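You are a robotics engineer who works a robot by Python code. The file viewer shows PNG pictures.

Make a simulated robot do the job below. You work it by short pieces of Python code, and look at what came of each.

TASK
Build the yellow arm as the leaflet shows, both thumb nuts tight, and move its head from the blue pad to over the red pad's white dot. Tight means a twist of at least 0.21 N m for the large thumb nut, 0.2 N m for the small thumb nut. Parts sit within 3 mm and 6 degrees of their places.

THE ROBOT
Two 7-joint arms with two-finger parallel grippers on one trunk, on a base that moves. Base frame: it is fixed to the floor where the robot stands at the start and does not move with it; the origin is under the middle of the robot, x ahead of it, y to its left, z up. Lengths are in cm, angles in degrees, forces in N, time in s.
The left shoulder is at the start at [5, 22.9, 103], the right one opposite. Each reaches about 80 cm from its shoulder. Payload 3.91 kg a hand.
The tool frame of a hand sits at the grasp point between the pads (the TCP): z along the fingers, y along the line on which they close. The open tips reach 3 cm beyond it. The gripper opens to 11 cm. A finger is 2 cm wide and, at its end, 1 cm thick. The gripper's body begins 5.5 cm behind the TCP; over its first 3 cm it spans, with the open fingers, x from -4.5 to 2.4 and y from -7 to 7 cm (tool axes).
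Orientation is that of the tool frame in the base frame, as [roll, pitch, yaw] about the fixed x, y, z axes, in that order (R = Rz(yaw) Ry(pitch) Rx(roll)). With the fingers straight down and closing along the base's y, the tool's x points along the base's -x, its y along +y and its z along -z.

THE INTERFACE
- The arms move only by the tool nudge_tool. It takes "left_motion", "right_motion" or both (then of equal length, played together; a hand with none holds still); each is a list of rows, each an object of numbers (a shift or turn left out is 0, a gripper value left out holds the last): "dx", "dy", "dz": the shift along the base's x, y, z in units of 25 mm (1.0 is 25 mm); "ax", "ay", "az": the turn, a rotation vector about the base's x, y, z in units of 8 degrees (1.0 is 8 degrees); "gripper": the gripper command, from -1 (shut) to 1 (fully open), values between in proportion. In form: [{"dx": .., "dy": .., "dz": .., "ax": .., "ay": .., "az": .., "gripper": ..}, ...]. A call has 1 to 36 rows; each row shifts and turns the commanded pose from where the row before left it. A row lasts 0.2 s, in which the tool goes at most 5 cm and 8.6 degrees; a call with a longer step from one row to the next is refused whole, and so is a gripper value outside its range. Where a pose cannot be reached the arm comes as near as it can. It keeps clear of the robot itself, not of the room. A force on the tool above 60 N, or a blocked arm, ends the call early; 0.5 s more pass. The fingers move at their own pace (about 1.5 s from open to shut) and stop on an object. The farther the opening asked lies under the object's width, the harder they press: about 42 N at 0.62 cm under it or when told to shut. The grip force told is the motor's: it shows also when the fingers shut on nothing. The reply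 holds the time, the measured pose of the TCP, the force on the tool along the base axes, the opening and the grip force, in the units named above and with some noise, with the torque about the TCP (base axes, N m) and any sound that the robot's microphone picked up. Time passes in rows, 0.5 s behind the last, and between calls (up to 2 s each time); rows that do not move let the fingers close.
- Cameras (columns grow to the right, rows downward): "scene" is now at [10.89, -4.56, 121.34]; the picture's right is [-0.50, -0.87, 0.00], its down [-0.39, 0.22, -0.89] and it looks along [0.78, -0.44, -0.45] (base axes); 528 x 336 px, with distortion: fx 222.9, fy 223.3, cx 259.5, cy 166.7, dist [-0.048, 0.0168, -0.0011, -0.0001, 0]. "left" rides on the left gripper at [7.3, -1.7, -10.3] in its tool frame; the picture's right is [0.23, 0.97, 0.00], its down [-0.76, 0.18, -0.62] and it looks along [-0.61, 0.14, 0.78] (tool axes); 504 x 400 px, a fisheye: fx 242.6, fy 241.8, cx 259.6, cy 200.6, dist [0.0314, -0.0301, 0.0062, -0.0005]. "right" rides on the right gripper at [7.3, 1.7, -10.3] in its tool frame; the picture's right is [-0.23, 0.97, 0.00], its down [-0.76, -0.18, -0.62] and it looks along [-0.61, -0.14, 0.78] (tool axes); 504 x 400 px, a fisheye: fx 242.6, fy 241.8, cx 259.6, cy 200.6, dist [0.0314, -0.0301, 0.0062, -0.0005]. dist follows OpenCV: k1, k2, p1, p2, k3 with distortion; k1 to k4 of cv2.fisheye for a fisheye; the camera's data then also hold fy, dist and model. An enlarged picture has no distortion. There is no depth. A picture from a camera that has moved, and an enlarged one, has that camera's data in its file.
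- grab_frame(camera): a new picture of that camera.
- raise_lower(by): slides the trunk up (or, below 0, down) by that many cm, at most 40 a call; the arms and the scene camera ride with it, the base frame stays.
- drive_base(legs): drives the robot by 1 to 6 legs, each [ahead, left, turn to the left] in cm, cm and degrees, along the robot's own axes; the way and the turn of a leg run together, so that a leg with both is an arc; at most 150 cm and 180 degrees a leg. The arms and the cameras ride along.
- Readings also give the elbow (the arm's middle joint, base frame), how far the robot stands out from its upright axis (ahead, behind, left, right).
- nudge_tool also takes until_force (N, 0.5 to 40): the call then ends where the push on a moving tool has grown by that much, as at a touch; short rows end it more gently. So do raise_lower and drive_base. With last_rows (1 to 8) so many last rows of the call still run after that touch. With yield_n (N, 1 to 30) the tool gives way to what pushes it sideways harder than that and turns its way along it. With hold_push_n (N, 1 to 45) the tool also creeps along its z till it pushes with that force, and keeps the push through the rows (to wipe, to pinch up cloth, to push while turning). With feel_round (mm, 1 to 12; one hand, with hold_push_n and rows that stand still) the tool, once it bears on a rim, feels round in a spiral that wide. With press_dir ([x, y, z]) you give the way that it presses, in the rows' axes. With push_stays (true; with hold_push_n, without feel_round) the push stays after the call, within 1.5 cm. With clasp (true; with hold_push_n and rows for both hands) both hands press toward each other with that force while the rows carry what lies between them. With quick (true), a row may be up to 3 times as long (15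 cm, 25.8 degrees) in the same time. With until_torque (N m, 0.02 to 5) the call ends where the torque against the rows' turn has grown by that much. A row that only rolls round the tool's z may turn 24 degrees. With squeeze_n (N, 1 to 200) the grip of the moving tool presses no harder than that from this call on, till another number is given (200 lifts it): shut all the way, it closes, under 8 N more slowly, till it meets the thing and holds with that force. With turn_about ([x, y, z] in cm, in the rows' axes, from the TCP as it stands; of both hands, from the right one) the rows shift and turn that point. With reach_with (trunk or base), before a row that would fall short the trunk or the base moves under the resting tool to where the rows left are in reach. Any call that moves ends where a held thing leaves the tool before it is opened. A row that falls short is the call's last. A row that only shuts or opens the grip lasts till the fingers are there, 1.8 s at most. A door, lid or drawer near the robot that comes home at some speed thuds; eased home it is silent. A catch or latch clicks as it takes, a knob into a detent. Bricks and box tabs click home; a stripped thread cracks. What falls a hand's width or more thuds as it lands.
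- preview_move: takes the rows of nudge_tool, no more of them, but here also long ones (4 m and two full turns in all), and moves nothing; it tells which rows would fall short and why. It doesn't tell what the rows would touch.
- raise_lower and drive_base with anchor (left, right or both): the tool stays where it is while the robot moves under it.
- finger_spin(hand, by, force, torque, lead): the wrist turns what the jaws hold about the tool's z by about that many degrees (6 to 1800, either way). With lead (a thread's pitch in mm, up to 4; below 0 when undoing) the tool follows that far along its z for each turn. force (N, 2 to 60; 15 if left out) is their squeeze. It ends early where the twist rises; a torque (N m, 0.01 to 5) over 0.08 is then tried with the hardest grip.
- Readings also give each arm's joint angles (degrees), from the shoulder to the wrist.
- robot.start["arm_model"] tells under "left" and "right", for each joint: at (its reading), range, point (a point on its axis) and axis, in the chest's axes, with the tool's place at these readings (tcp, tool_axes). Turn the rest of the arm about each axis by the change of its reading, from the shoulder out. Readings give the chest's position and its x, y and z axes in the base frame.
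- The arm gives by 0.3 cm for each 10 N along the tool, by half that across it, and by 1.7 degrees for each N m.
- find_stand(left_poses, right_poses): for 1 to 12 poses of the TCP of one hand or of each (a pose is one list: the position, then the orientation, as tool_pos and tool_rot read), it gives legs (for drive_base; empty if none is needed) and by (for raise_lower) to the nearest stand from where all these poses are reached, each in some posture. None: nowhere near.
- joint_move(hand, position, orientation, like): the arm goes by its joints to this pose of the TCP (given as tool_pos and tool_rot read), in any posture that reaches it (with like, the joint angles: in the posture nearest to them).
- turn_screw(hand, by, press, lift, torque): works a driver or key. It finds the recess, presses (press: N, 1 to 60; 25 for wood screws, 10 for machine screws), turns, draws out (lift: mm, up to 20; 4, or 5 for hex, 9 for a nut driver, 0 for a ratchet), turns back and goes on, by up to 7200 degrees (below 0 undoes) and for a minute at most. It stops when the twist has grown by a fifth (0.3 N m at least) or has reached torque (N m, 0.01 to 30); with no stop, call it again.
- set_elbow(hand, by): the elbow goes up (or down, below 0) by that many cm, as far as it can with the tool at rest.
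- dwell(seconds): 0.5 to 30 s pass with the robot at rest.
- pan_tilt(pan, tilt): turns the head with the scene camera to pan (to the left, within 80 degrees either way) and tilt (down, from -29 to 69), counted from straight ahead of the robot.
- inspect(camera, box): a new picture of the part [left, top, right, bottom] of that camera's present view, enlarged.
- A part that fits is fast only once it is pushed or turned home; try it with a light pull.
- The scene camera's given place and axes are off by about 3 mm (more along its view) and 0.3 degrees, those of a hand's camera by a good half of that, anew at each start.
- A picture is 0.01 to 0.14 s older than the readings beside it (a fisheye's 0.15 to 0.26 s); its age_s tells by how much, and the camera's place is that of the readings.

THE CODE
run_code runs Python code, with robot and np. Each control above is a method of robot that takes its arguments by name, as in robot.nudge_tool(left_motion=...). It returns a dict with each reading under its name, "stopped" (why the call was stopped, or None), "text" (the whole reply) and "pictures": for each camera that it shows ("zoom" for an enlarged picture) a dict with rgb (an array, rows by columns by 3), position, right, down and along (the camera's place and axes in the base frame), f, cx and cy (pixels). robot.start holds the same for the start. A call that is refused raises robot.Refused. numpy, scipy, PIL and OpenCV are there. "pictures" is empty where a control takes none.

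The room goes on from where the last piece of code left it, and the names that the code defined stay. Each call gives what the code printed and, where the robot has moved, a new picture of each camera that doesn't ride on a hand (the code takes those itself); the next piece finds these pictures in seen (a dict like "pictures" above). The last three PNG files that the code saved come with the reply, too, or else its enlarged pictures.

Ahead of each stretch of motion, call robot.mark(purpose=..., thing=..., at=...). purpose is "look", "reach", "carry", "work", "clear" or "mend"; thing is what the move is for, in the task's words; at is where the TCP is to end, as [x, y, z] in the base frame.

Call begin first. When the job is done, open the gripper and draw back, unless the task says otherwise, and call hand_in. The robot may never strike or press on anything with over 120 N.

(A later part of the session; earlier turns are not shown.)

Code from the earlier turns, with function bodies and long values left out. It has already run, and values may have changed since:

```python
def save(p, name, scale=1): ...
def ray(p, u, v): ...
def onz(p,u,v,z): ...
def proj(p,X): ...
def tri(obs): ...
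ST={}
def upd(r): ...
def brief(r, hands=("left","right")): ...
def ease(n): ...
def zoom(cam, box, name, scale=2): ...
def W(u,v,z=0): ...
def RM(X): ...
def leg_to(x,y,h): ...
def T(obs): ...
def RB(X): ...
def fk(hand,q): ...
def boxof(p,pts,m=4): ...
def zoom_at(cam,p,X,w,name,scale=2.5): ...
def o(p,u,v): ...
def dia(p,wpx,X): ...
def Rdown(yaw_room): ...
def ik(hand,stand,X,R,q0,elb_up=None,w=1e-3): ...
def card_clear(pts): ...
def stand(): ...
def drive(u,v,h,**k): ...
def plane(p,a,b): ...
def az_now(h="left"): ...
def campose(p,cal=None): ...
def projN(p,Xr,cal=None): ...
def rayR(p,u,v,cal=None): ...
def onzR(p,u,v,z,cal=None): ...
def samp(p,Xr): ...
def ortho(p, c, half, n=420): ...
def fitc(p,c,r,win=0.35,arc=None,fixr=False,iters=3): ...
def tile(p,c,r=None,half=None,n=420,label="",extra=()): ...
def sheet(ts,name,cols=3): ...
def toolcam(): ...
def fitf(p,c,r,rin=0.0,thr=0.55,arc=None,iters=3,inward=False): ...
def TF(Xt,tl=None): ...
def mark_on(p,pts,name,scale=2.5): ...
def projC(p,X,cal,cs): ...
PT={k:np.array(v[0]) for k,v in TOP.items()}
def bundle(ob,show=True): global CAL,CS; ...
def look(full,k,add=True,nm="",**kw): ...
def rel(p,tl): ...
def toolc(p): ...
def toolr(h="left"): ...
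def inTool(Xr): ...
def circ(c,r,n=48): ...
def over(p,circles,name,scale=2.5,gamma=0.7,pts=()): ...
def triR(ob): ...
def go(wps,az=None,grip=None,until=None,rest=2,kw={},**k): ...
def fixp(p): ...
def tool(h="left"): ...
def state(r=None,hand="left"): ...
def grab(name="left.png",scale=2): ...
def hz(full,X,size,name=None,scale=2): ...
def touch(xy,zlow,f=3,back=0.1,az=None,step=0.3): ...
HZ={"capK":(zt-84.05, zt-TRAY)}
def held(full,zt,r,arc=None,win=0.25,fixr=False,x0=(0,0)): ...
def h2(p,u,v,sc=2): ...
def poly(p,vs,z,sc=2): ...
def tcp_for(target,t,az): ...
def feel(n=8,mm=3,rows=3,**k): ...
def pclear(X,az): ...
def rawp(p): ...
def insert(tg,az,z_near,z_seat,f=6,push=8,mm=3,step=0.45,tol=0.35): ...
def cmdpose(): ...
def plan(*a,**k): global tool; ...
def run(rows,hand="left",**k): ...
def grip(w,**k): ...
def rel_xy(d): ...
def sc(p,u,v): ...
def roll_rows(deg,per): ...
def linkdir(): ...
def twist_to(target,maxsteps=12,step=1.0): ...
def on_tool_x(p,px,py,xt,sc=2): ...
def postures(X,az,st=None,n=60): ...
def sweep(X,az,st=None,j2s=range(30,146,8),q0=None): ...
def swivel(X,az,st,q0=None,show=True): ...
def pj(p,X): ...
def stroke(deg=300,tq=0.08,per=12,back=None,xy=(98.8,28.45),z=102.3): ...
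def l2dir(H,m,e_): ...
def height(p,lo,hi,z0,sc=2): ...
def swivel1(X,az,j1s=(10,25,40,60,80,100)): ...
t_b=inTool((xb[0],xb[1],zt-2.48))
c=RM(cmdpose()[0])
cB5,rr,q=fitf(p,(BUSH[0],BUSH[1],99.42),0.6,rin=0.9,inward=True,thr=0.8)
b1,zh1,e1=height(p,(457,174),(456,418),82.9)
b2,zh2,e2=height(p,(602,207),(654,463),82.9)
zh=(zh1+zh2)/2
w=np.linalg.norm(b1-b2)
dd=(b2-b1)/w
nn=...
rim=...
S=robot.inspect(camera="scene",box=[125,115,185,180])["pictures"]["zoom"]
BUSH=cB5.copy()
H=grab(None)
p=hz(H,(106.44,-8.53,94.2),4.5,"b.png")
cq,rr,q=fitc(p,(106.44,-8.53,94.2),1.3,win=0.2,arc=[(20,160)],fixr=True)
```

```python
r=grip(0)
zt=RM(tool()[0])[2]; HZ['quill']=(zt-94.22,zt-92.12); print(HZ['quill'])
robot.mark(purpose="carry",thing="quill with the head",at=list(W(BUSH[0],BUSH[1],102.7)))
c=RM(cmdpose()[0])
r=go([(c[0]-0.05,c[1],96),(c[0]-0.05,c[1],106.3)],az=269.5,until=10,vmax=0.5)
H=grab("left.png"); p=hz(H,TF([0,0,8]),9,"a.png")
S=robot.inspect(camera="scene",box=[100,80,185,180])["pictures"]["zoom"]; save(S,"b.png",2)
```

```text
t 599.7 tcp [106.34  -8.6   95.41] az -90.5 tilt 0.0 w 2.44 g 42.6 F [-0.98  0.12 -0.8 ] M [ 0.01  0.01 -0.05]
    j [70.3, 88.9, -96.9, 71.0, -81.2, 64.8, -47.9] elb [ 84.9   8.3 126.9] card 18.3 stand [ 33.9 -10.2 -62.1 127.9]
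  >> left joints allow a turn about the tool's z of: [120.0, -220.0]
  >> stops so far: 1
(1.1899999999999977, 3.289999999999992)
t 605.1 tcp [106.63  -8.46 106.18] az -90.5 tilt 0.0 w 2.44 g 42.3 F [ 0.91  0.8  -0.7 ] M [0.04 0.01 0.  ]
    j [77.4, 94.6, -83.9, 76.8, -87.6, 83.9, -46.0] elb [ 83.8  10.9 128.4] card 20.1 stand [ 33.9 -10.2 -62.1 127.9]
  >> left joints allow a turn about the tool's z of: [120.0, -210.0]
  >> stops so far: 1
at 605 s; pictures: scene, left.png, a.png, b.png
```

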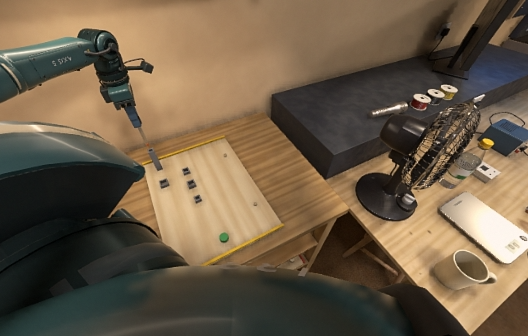

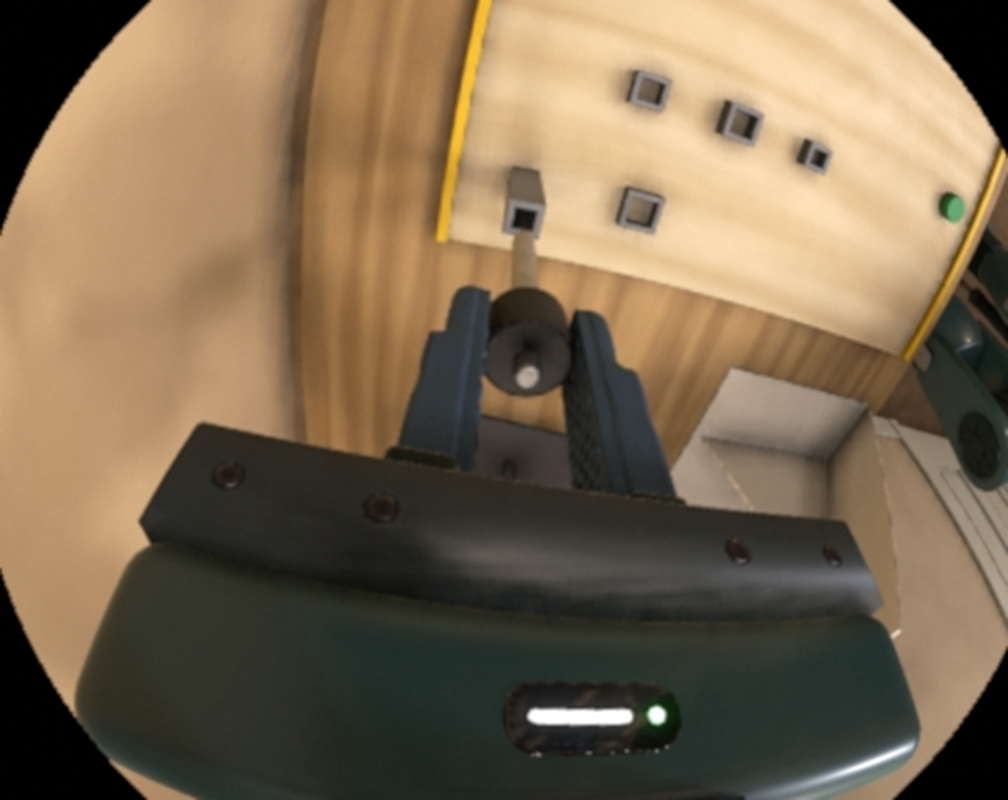

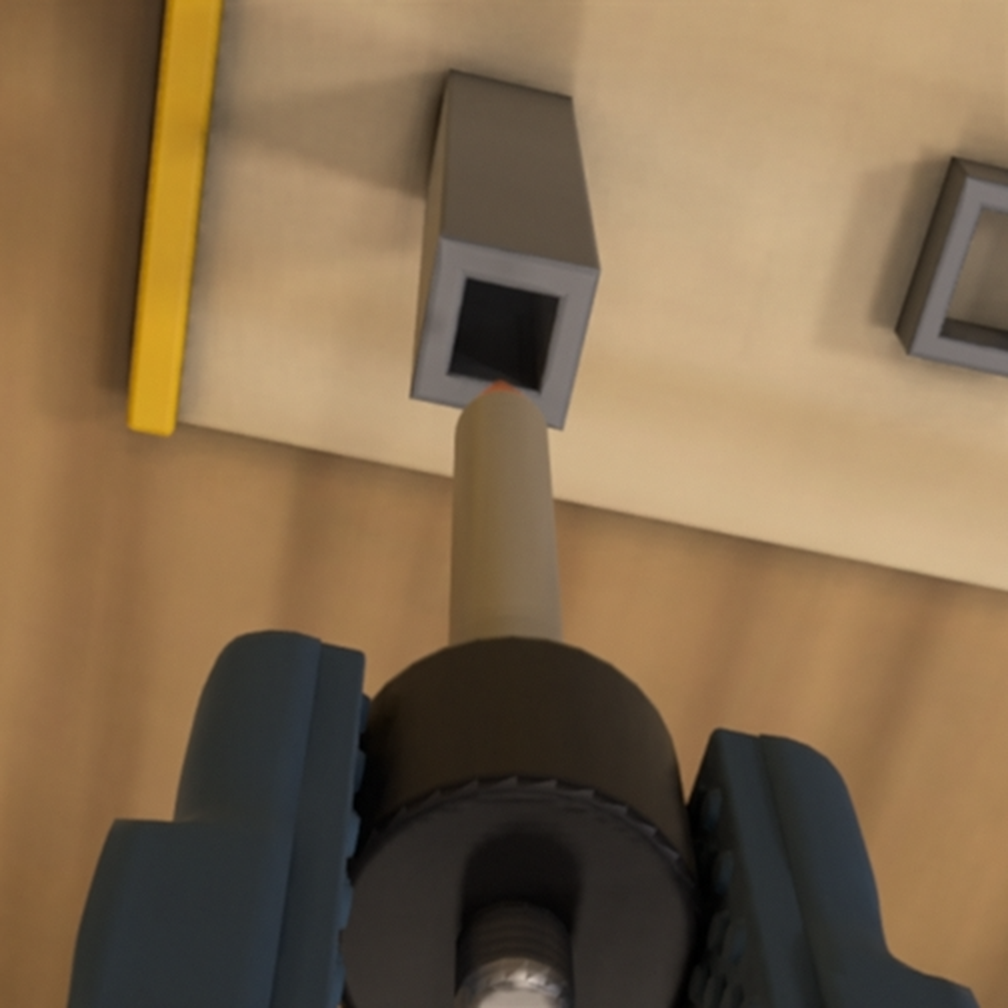

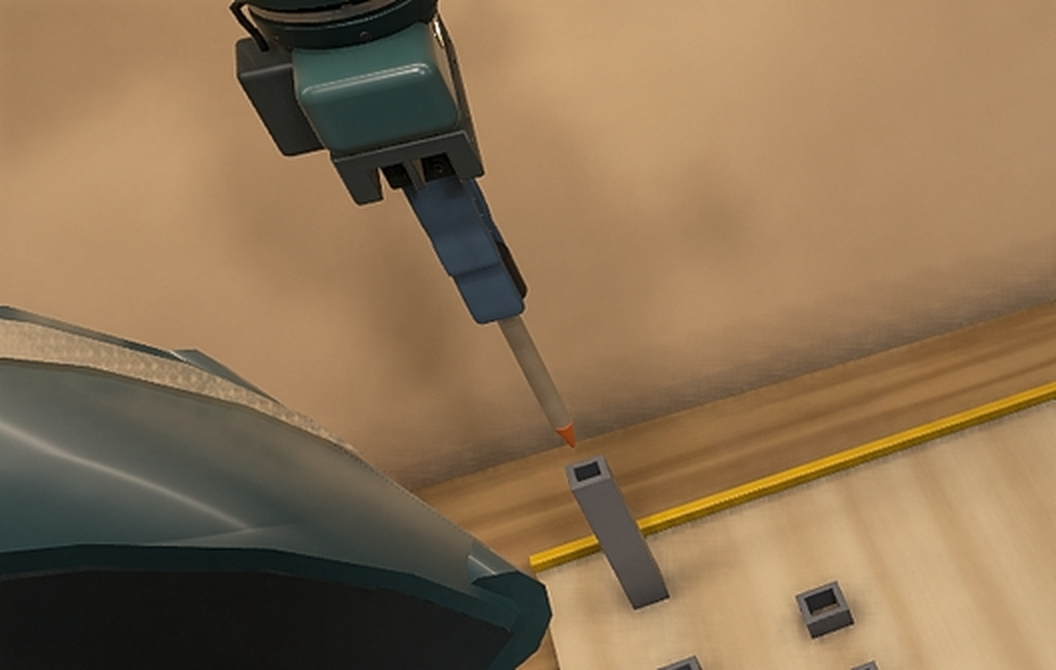

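```python
Xt,e=triR([h2(p,500,380),h2(S,574,447)]); t_tip=inTool(Xt); print(Xt,e,t_tip)
for z in (12.0,12.3,12.5): print(z,inTool(onzR(*h2(p,500,380),RM(tool()[0])[2]-z)))
r=go([(103,-5,108),(95,6,111.5),(91.8,23,114),(BUSH[0],BUSH[1]-0.1,113.3)],az=270,rest=3)
H=grab("left.png"); p=hz(H,(BUSH[0],BUSH[1],100.5),6,"a.png")
```

```text
[106.62  -8.41  93.5 ] [0.03, 0.08] [-0.04  0.01 12.68]
12.0 [ 0.2  -0.05 12.  ]
12.3 [ 0.11 -0.02 12.3 ]
12.5 [ 0.04 -0.   12.5 ]
t 609.4 tcp [ 91.77  36.55 113.5 ] az -90.1 tilt 0.3 w 2.44 g 41.8 F [-0.54  0.05  0.  ] M [-0.02  0.02  0.  ]
    j [84.4, 143.1, -83.4, 64.5, -87.5, 94.5, -106.0] elb [ 63.6  26.2 130. ] card 23.3 stand [ 33.9 -10.2 -62.1 127.4]
  >> left joints allow a turn about the tool's z of: [60.0, -280.0]
  >> stops so far: 1
at 609 s; pictures: scene, left.png, a.png
```

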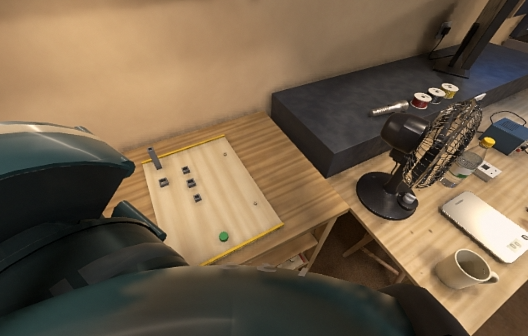

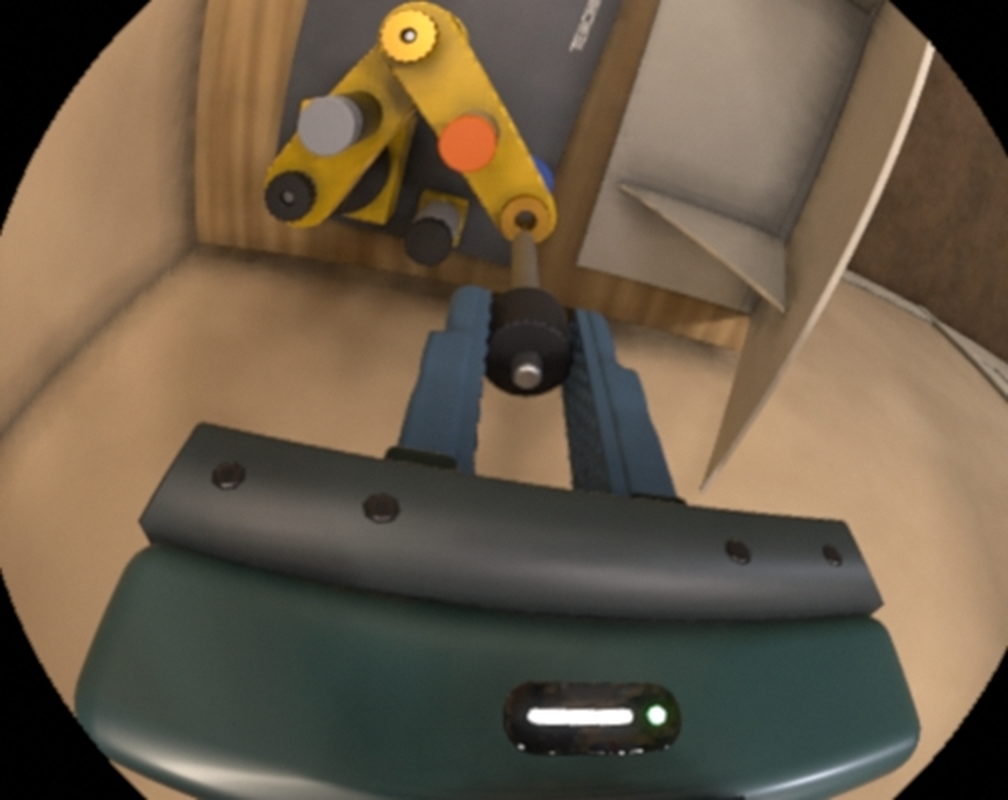

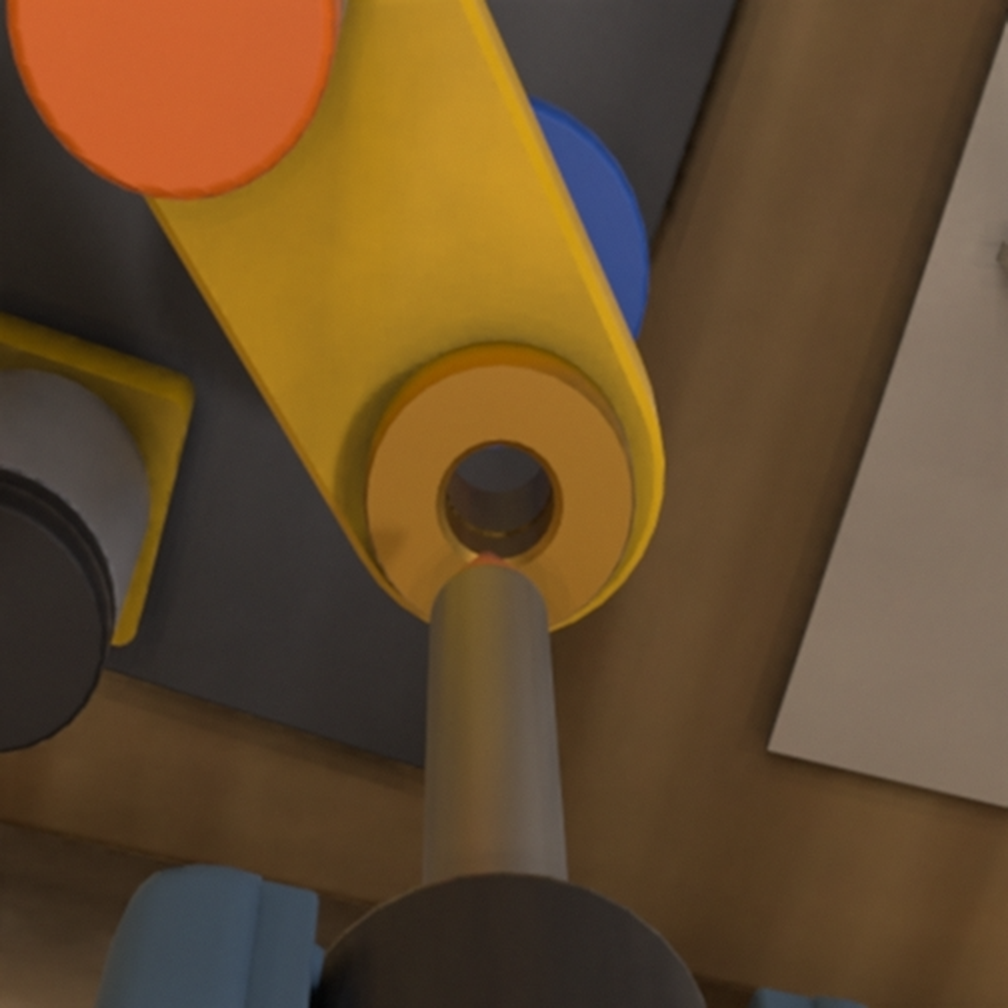

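```python
zt=RM(tool()[0])[2]
xh=poly(p,[(436,500),(455,456),(500,439),(546,456),(565,502),(548,545),(453,545)],99.42)
tip=onzR(*h2(p,488,560),zt-12.45); print(tip,inTool(tip))
d=xh[:2]-tip[:2]; print(d,RM(cmdpose()[0]),RM(tool()[0]))
tg=rel_xy(d*0.8)
r=go([(tg[0],tg[1],112.3),(tg[0],tg[1],109.0)],az=270,vmax=0.45,until=6)
H=grab("left.png"); p=hz(H,(BUSH[0],BUSH[1],100.5),6,"a.png")
```

```text
[91.7  36.57  0.6 ] [  10.   -32.3  -76.  -121.2 -165.6  152.8   53.7] [0.61 0.61 0.59 0.61 0.61 0.6  0.59]
[ 91.82  36.59 101.05] [-0.02  0.01 12.45]
[-0.12 -0.02] [ 91.75  36.49 113.38] [ 91.77  36.55 113.5 ]
t 612.3 tcp [ 91.8   36.56 108.83] az -89.9 tilt 0.4 w 2.44 g 42.2 F [-2.22  0.79  0.6 ] M [0.13 0.16 0.  ]
    j [88.8, 142.9, -89.9, 64.9, -89.0, 90.1, -105.6] elb [ 63.6  26.5 128. ] card 19.8 stand [ 33.9 -10.2 -62.1 127.4]
  >> left joints allow a turn about the tool's z of: [60.0, -270.0]
  >> stops so far: 1
at 612 s; pictures: scene, left.png, a.png
```

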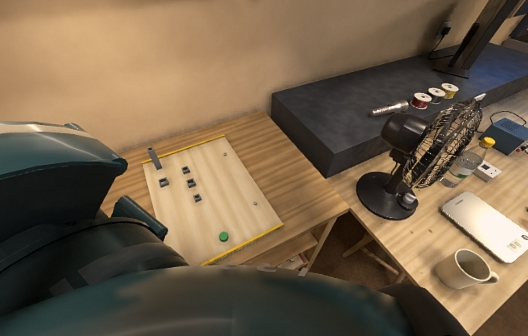

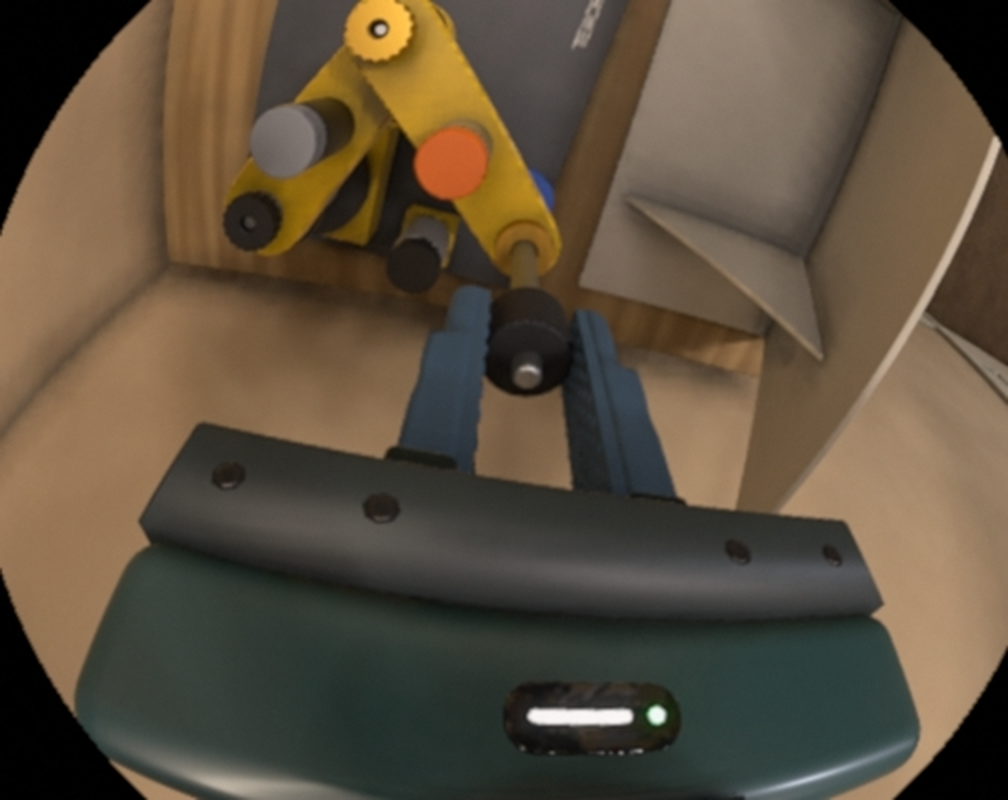

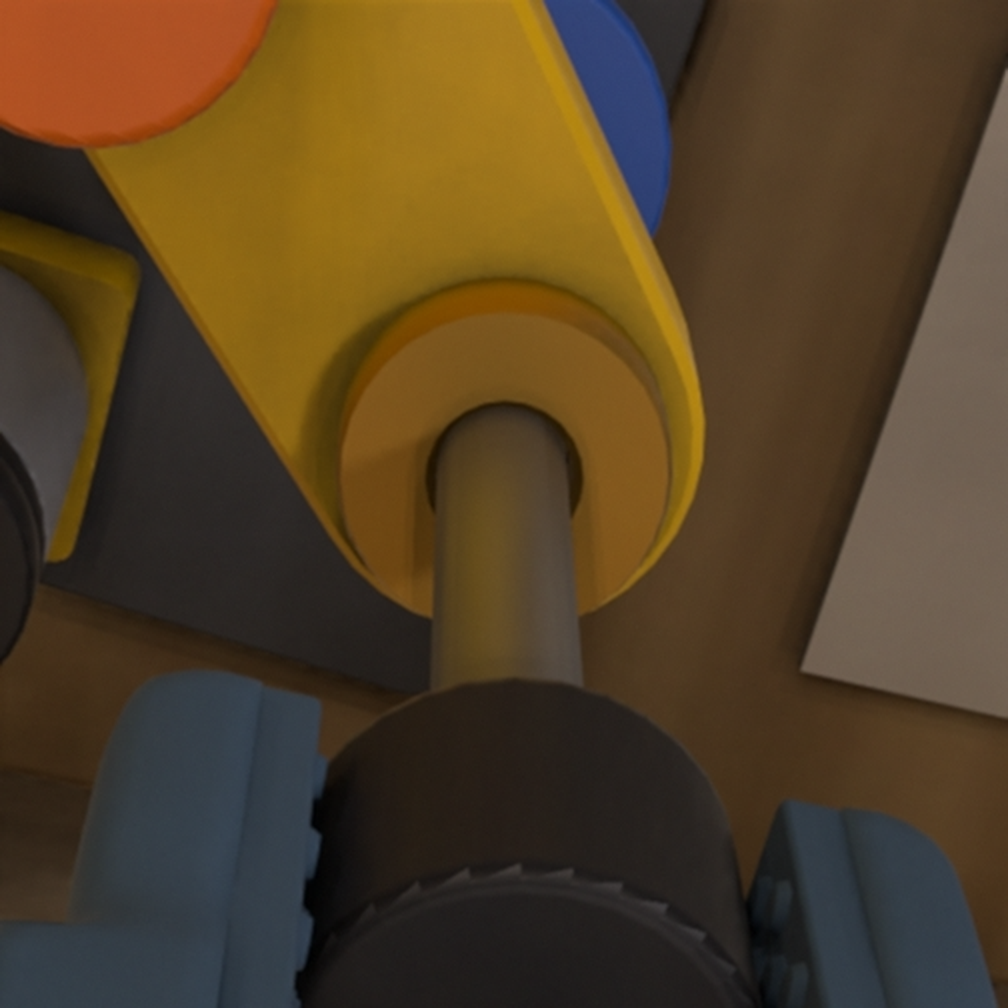

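```python
tg=rel_xy((-0.07,0.03))
r=go([(tg[0],tg[1],108.3),(tg[0],tg[1],104.0)],az=270,vmax=0.5,until=9)
if not r['stopped']:
    F=RM(ST['left_wrist_force']); tg=rel_xy(0.012*F[:2])
    r=go([(tg[0],tg[1],102.2)],az=270,vmax=0.3,until=10)
H=grab("left.png"); p=hz(H,(BUSH[0],BUSH[1],100),6,"a.png")
```

```text
t 615.5 tcp [ 91.51  36.57 103.92] az -90.0 tilt 0.1 w 2.44 g 42.4 F [ 0.17  0.47 -0.1 ] M [ 0.01 -0.02  0.04]
    j [95.1, 143.3, -95.9, 64.7, -92.5, 85.8, -106.0] elb [ 63.2  26.3 125.7] card 15.6 stand [ 33.9 -10.2 -62.1 127.5]
  >> left joints allow a turn about the tool's z of: [60.0, -280.0]
  >> stops so far: 1
t 617.7 tcp [ 91.62  36.52 102.63] az -90.0 tilt 0.2 w 2.44 g 41.9 F [0.78 0.86 7.2 ] M [0.   0.02 0.  ]
    j [96.5, 143.3, -97.8, 64.5, -93.0, 84.0, -106.0] elb [ 63.5  26.2 124.5] card 14.5 stand [ 33.9 -10.2 -62.1 127.5]
  >> left joints allow a turn about the tool's z of: [60.0, -280.0]
  >> stops so far: 1
at 618 s; pictures: scene, left.png, a.png
```

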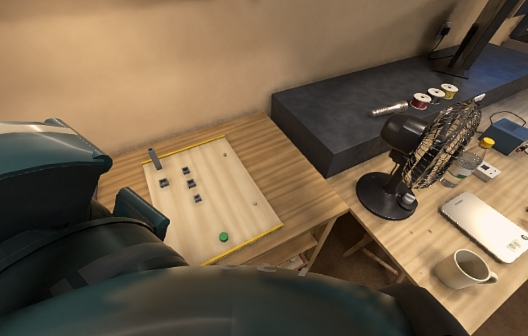

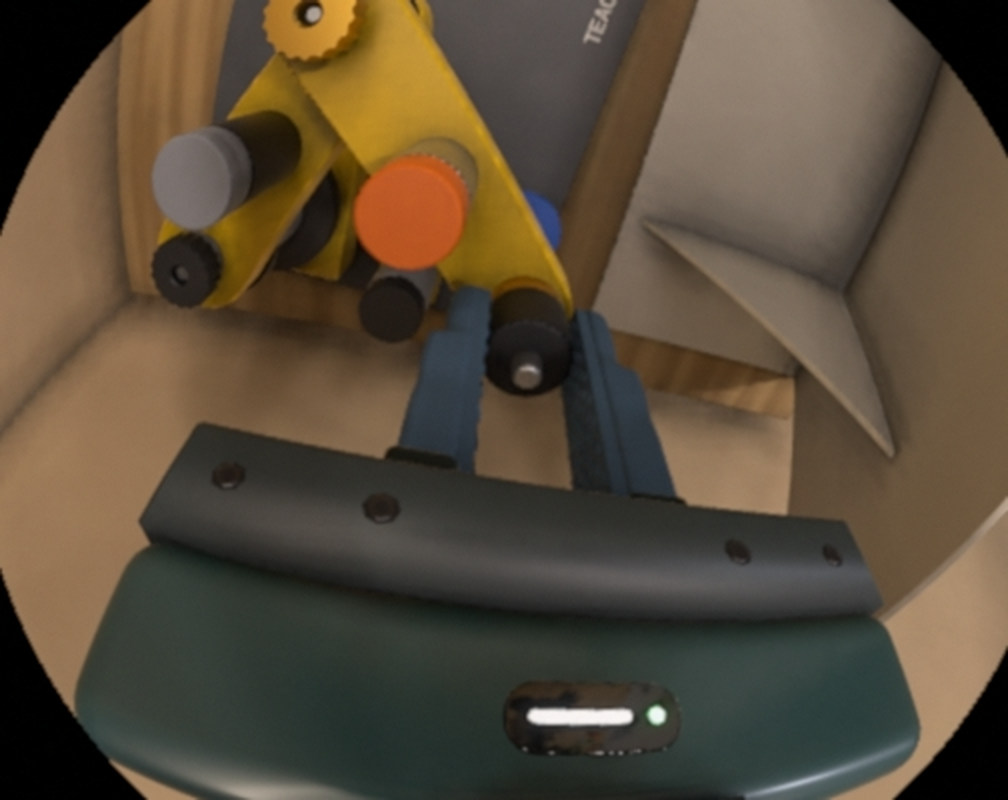

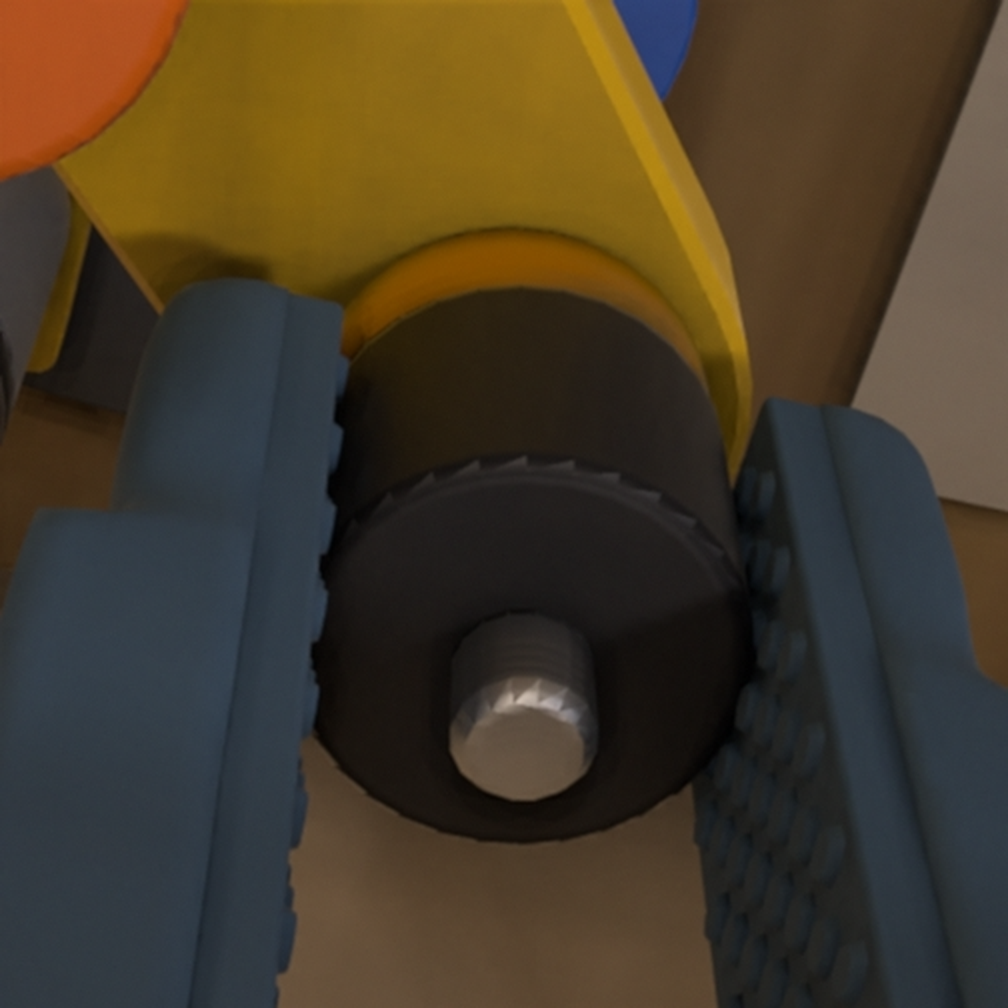

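```python
QPIN=TF([-0.05,0,0.35]); print(QPIN)
c=RM(tool()[0])
robot.mark(purpose="clear",thing="quill with the head",at=list(W(c[0],c[1],108)))
r=run([{"dz":0.12},{"gripper":3.7/5.5-1}])
c=RM(cmdpose()[0])
robot.mark(purpose="reach",thing="green knob",at=list(W(70.71,-19.78,86.05)))
r=go([(c[0],c[1],107.0),(93,27,109.5),(94.5,-2,105.5),(84,-17.5,97.5),(70.8,-19.8,91.5)],az=270,grip=3.7,rest=3)
H=grab("left.png"); p=hz(H,(70.71,-19.78,83.6),5,"a.png")
ck,rr,q=fitf(p,PT['knob'],1.3,rin=0.7,thr=0.8); print(ck,rr,q)
```

```text
[ 91.62  36.57 102.28]
t 618.4 tcp [ 91.51  36.4  102.58] az -90.0 tilt 0.1 w 3.74 g 0.1 F [ 0.71  0.42 -0.6 ] M [-0.   -0.02 -0.01]
    j [96.4, 143.2, -97.8, 64.5, -92.9, 84.1, -105.8] elb [ 63.2  26.3 124.6] card 14.6 stand [ 33.9 -10.2 -62.1 127.6]
  >> left joints allow a turn about the tool's z of: [60.0, -280.0]
  >> stops so far: 1
t 625.3 tcp [ 70.54 -19.98  91.35] az -90.0 tilt 0.1 w 3.74 g 0.1 F [-0.63  0.02  0.6 ] M [-0.03 -0.03  0.01]
    j [71.9, 74.6, -113.4, 134.4, -124.5, 66.0, 40.8] elb [ 86.6   1.7 123.4] card 14.1 stand [ 33.9 -10.2 -62.1 127.6]
  >> left joints allow a turn about the tool's z of: [220.0, -130.0]
  >> stops so far: 1
[ 70.6  -19.81  84.02] 1.2370421978261874 0.45555555555555555
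at 625 s; pictures: scene, left.png, a.png
```

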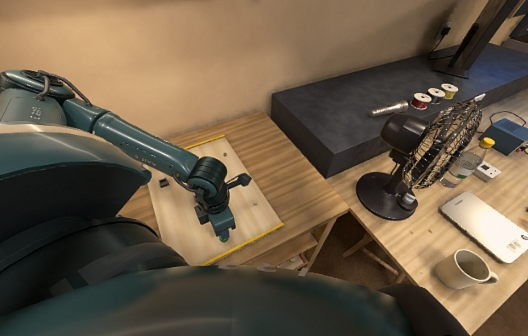

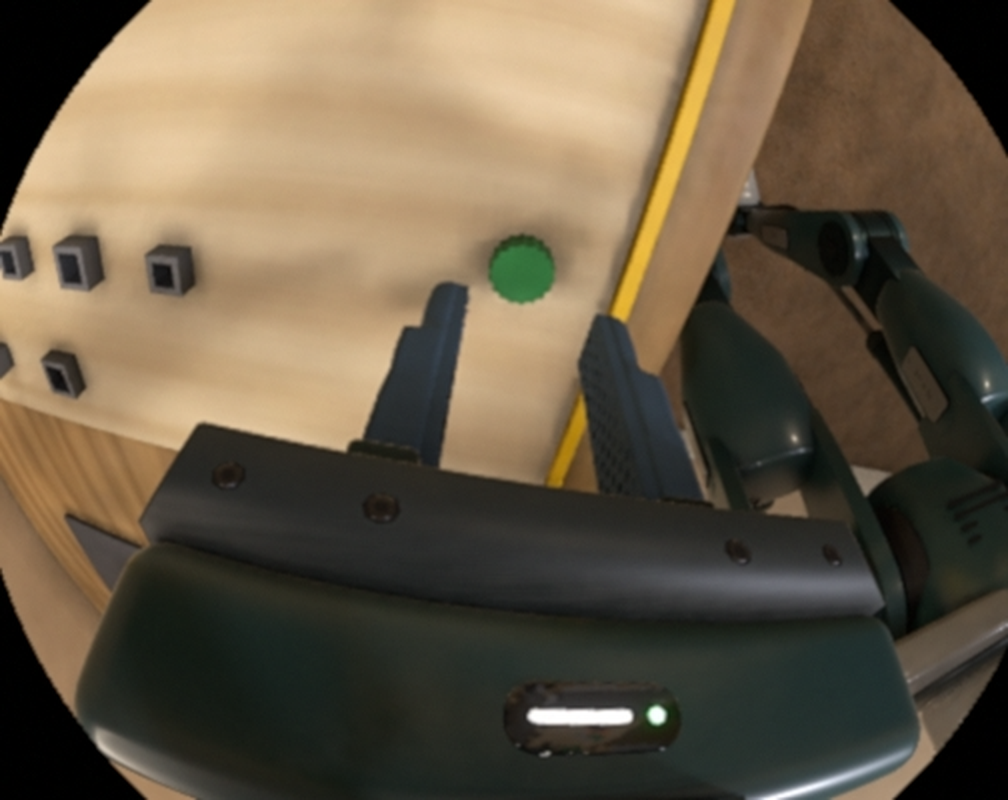

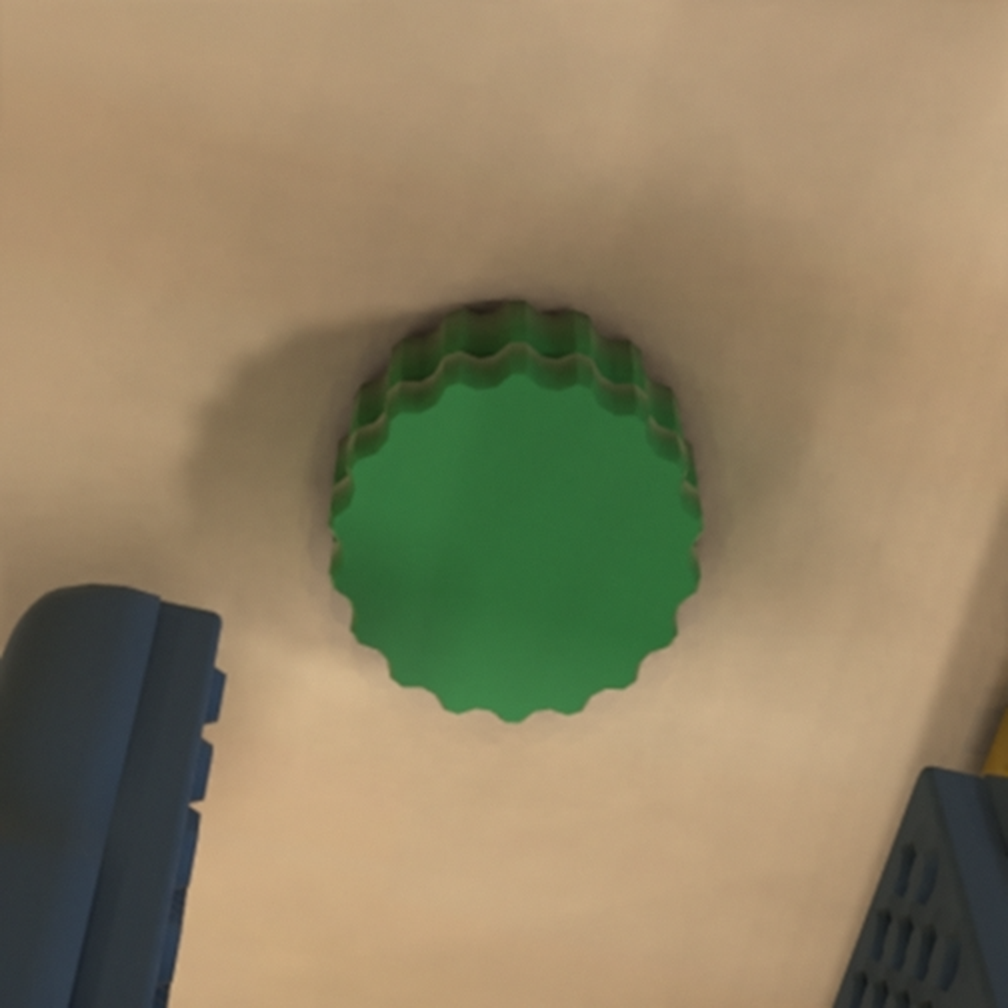

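```python
b,zk,e=height(p,(517,300),(517,374),82.9); print(b,zk,e)
tips=[(517,374),(457,385),(400,414),(355,462),(331,522),(332,585),(355,640),(398,685),(455,714),(514,723),(575,715),(632,686),(674,640),(699,583),(702,520),(680,462),(636,415),(578,385)]
xk=poly(p,tips,zk); print("rim",onzR(*h2(H,612,310),83.3),onzR(*h2(H,650,190),83.3))
assert onzR(*h2(H,612,310),83.3)[0]<67.4
r=go([(xk[0],xk[1],88.5),(xk[0],xk[1],86.1)],az=270,rest=2)
r=grip(0)
zt=RM(tool()[0])[2]; HZ['knob']=(zt-zk,zt-82.9); print(HZ['knob'])
H=grab(None); p=hz(H,TF([0,0,HZ['knob'][0]]),3.8,"b.png")
if 2.35<ST['left_width']<2.7:
    robot.mark(purpose="carry",thing="green knob",at=list(W(QPIN[0],QPIN[1],104.7)))
    c=RM(cmdpose()[0])
    r=go([(c[0],c[1],89.5),(83,-17.5,97.5),(94.5,-2,106),(92.5,24,110),(QPIN[0],QPIN[1],107.8)],az=270,rest=3)
    H=grab("left.png"); p=hz(H,(QPIN[0],QPIN[1],103),6,"a.png")
```

```text
[ 70.91 -21.13  82.9 ] 84.32000000000073 0.007013377122920138
[ 70.64 -19.91   1.26] [ -76.9  -58.6  -39.1  -18.7    1.9   22.3   41.8   62.1   83.1  102.7  122.7  143.6  164.1 -175.5 -155.1 -135.4 -115.5  -95.5] [1.26 1.25 1.25 1.26 1.27 1.28 1.27 1.26 1.25 1.25 1.26 1.26 1.26 1.27 1.28 1.28 1.26 1.25]
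rim [ 66.51 -18.88  83.3 ] [ 66.72 -24.24  83.3 ]
t 626.6 tcp [ 70.89 -19.75  86.21] az -90.0 tilt 0.1 w 3.74 g 0.0 F [ 0.55 -0.77  0.3 ] M [ 0.02  0.01 -0.04]
    j [67.2, 69.5, -117.4, 126.8, -130.6, 59.0, 43.5] elb [ 86.7  -0.2 121.6] card 12.8 stand [ 33.9 -10.2 -62.1 127.6]
  >> left joints allow a turn about the tool's z of: [220.0, -130.0]
  >> stops so far: 1
t 627.4 tcp [ 70.9  -19.76  86.2 ] az -90.0 tilt 0.1 w 2.48 g 41.9 F [0.71 0.42 0.1 ] M [ 0.01  0.01 -0.05]
    j [67.2, 69.5, -117.4, 126.8, -130.6, 59.0, 43.5] elb [ 86.7  -0.2 121.6] card 12.8 stand [ 33.9 -10.2 -62.1 127.6]
  >> left joints allow a turn about the tool's z of: [220.0, -130.0]
  >> stops so far: 1
(1.8799999999992707, 3.299999999999997)
t 634.1 tcp [ 91.57  36.58 107.41] az -90.0 tilt 0.1 w 2.48 g 42.1 F [ 0.25 -0.13 -0.5 ] M [0.01 0.01 0.02]
    j [90.4, 143.5, -90.9, 65.3, -90.0, 89.1, -105.8] elb [ 63.1  26.5 127. ] card 18.5 stand [ 33.9 -10.2 -62.1 127. ]
  >> left joints allow a turn about the tool's z of: [60.0, -280.0]
  >> stops so far: 1
at 634 s; pictures: scene, b.png, left.png, a.png
```

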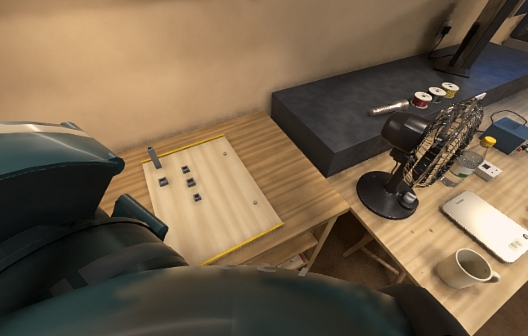

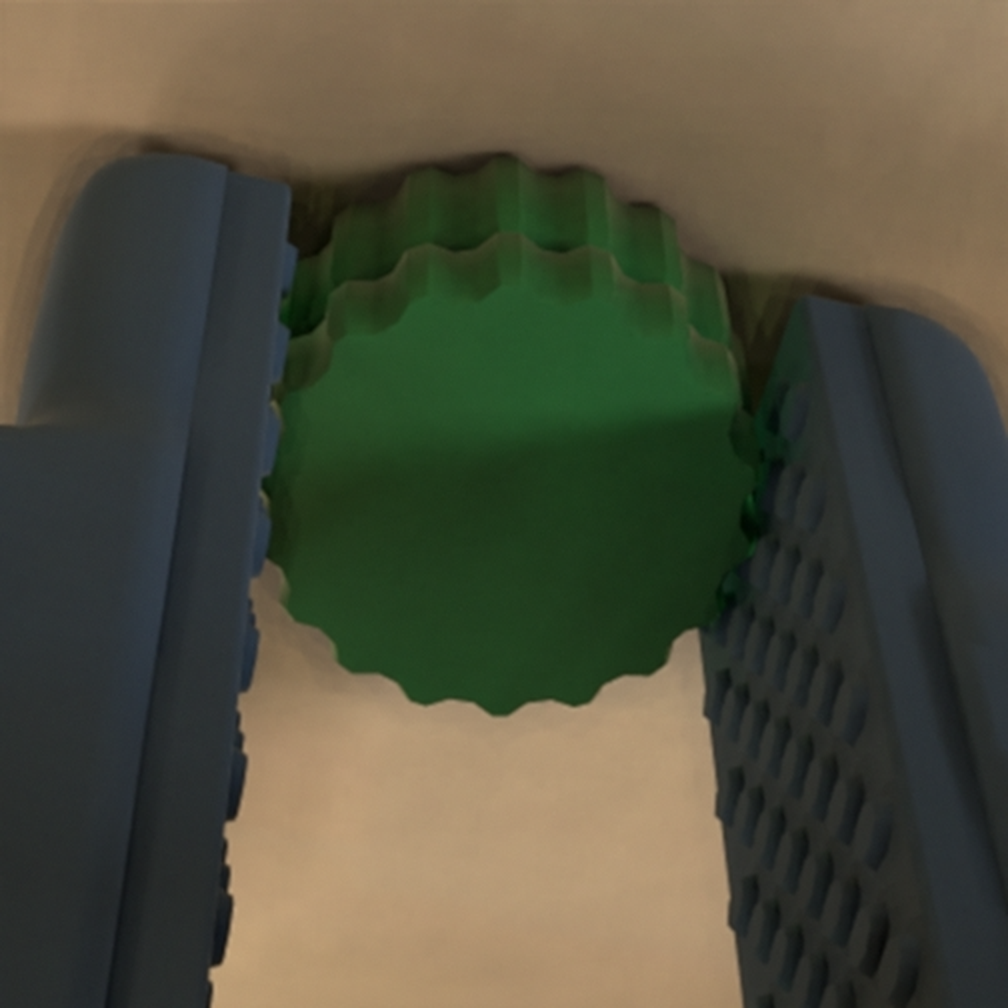

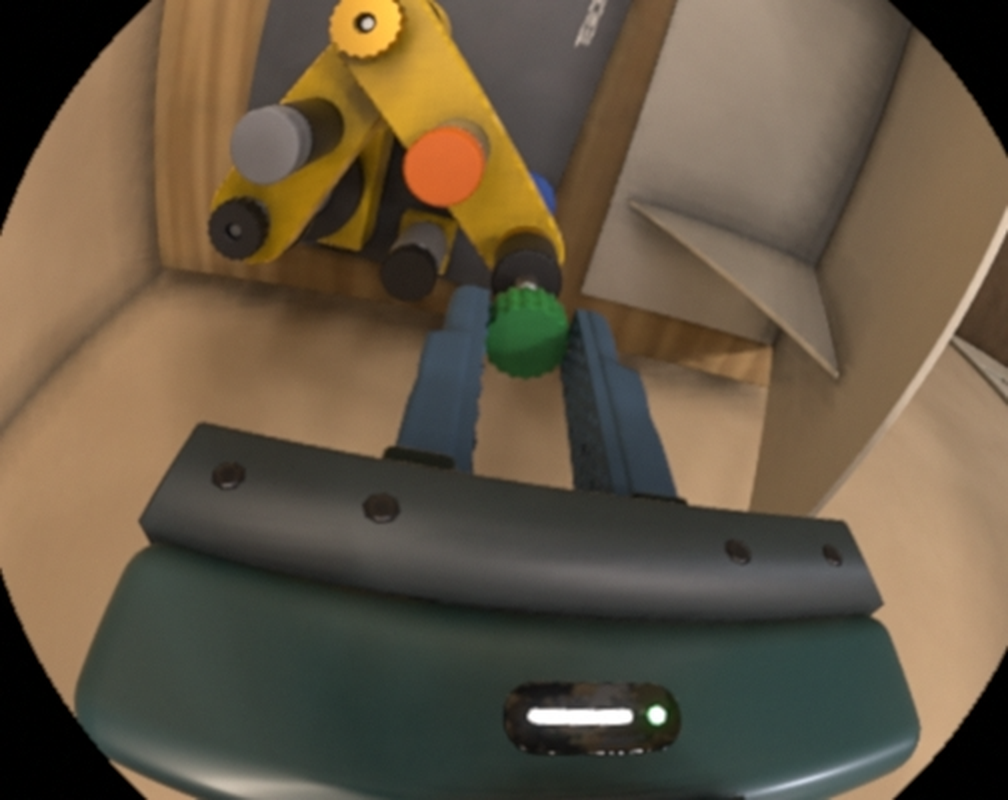

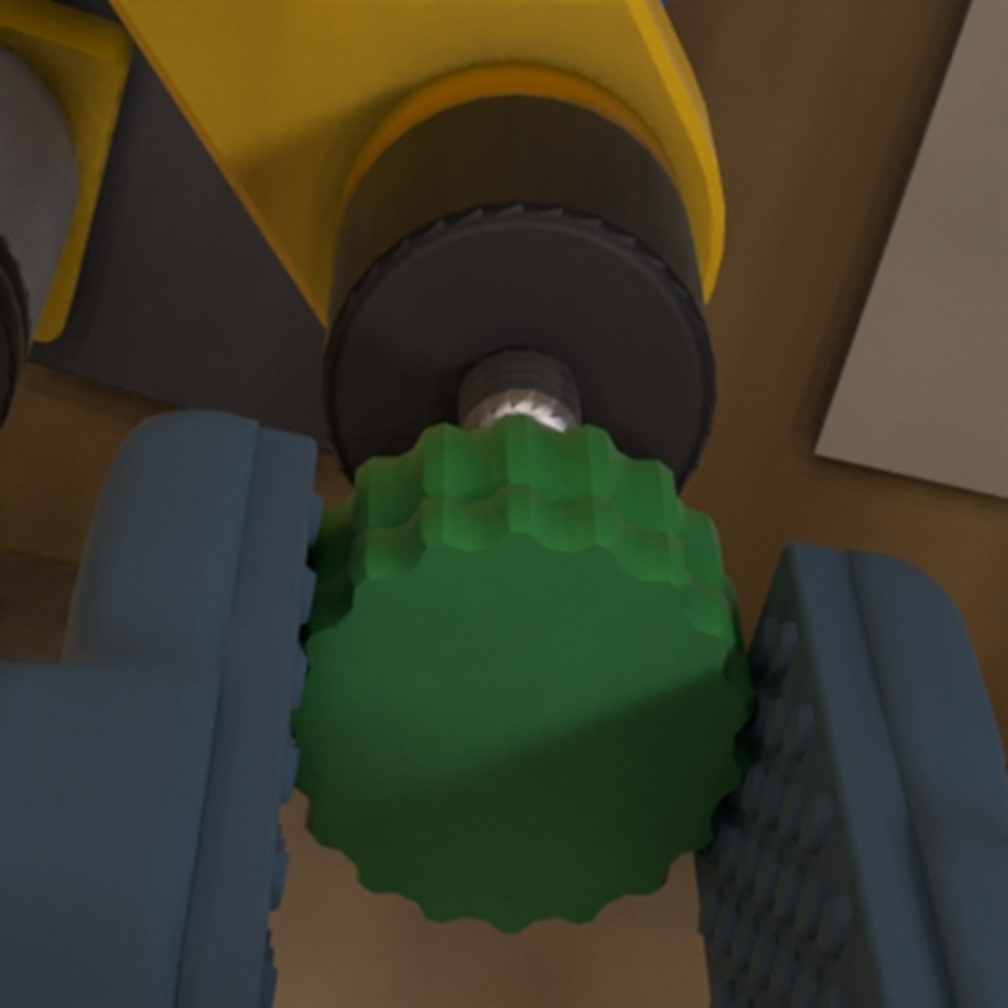

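```python
zt=RM(tool()[0])[2]
xq=poly(p,[(322,385),(340,312),(400,242),(520,203),(630,233),(695,300),(717,385),(705,450),(338,455)],101.42)
xk=poly(p,[(360,463),(437,425),(520,414),(597,428),(663,462),(710,517)],zt-3.3)
xk2=poly(p,[(520,533),(432,543),(360,582),(310,835),(365,889),(435,921),(511,933),(588,924),(660,892),(712,845),(605,546),(677,585)],zt-1.88)
print(inTool((xk[0],xk[1],zt-3.3)),inTool((xk2[0],xk2[1],zt-1.88)))
K=(xk[:2]+xk2[:2])/2; t_k=inTool((K[0],K[1],zt-3.3)); d=xq[:2]-K; print(d,RM(cmdpose()[0]),RM(tool()[0]))
tg=rel_xy(d)
r=go([(tg[0],tg[1],106.2)],az=270,rest=2,vmax=0.6)
H=grab(None); p=hz(H,(QPIN[0],QPIN[1],102),5,"a.png"); print(xq[:2]-TF(t_k)[:2])
```

```text
[91.54 36.42  1.29] [   9.8  -13.2  -40.3  -76.3 -108.8 -136.5 -163.5  175.8   32.3] [1.3  1.3  1.29 1.29 1.29 1.29 1.29 1.29 1.28]
[91.58 36.65  1.33] [ -37.8  -58.9  -78.8  -97.6 -115.8 -134.7] [1.34 1.33 1.33 1.33 1.34 1.33]
[91.58 36.56  1.26] [ -77.4  -56.8  -37.2   40.6   61.8   82.3  102.5  122.6  143.3  162.2  -97.5 -117.6] [1.25 1.27 1.26 1.27 1.26 1.25 1.25 1.26 1.27 1.27 1.26 1.26]
[-0.07 -0.    3.3 ] [ 0.02 -0.01  1.88]
[-0.04 -0.18] [ 91.6   36.57 107.64] [ 91.57  36.58 107.41]
t 635.4 tcp [ 91.45  36.51 106.2 ] az -90.0 tilt 0.1 w 2.48 g 42.1 F [-0.43 -0.65  0.4 ] M [-0.02  0.02 -0.02]
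    j [91.6, 143.7, -92.7, 65.9, -90.5, 87.7, -105.4] elb [ 62.8  26.3 126.4] card 17.4 stand [ 33.9 -10.2 -62.1 127. ]
  >> left joints allow a turn about the tool's z of: [60.0, -280.0]
  >> stops so far: 1
[ 0.08 -0.11]
at 635 s; pictures: scene, a.png
```

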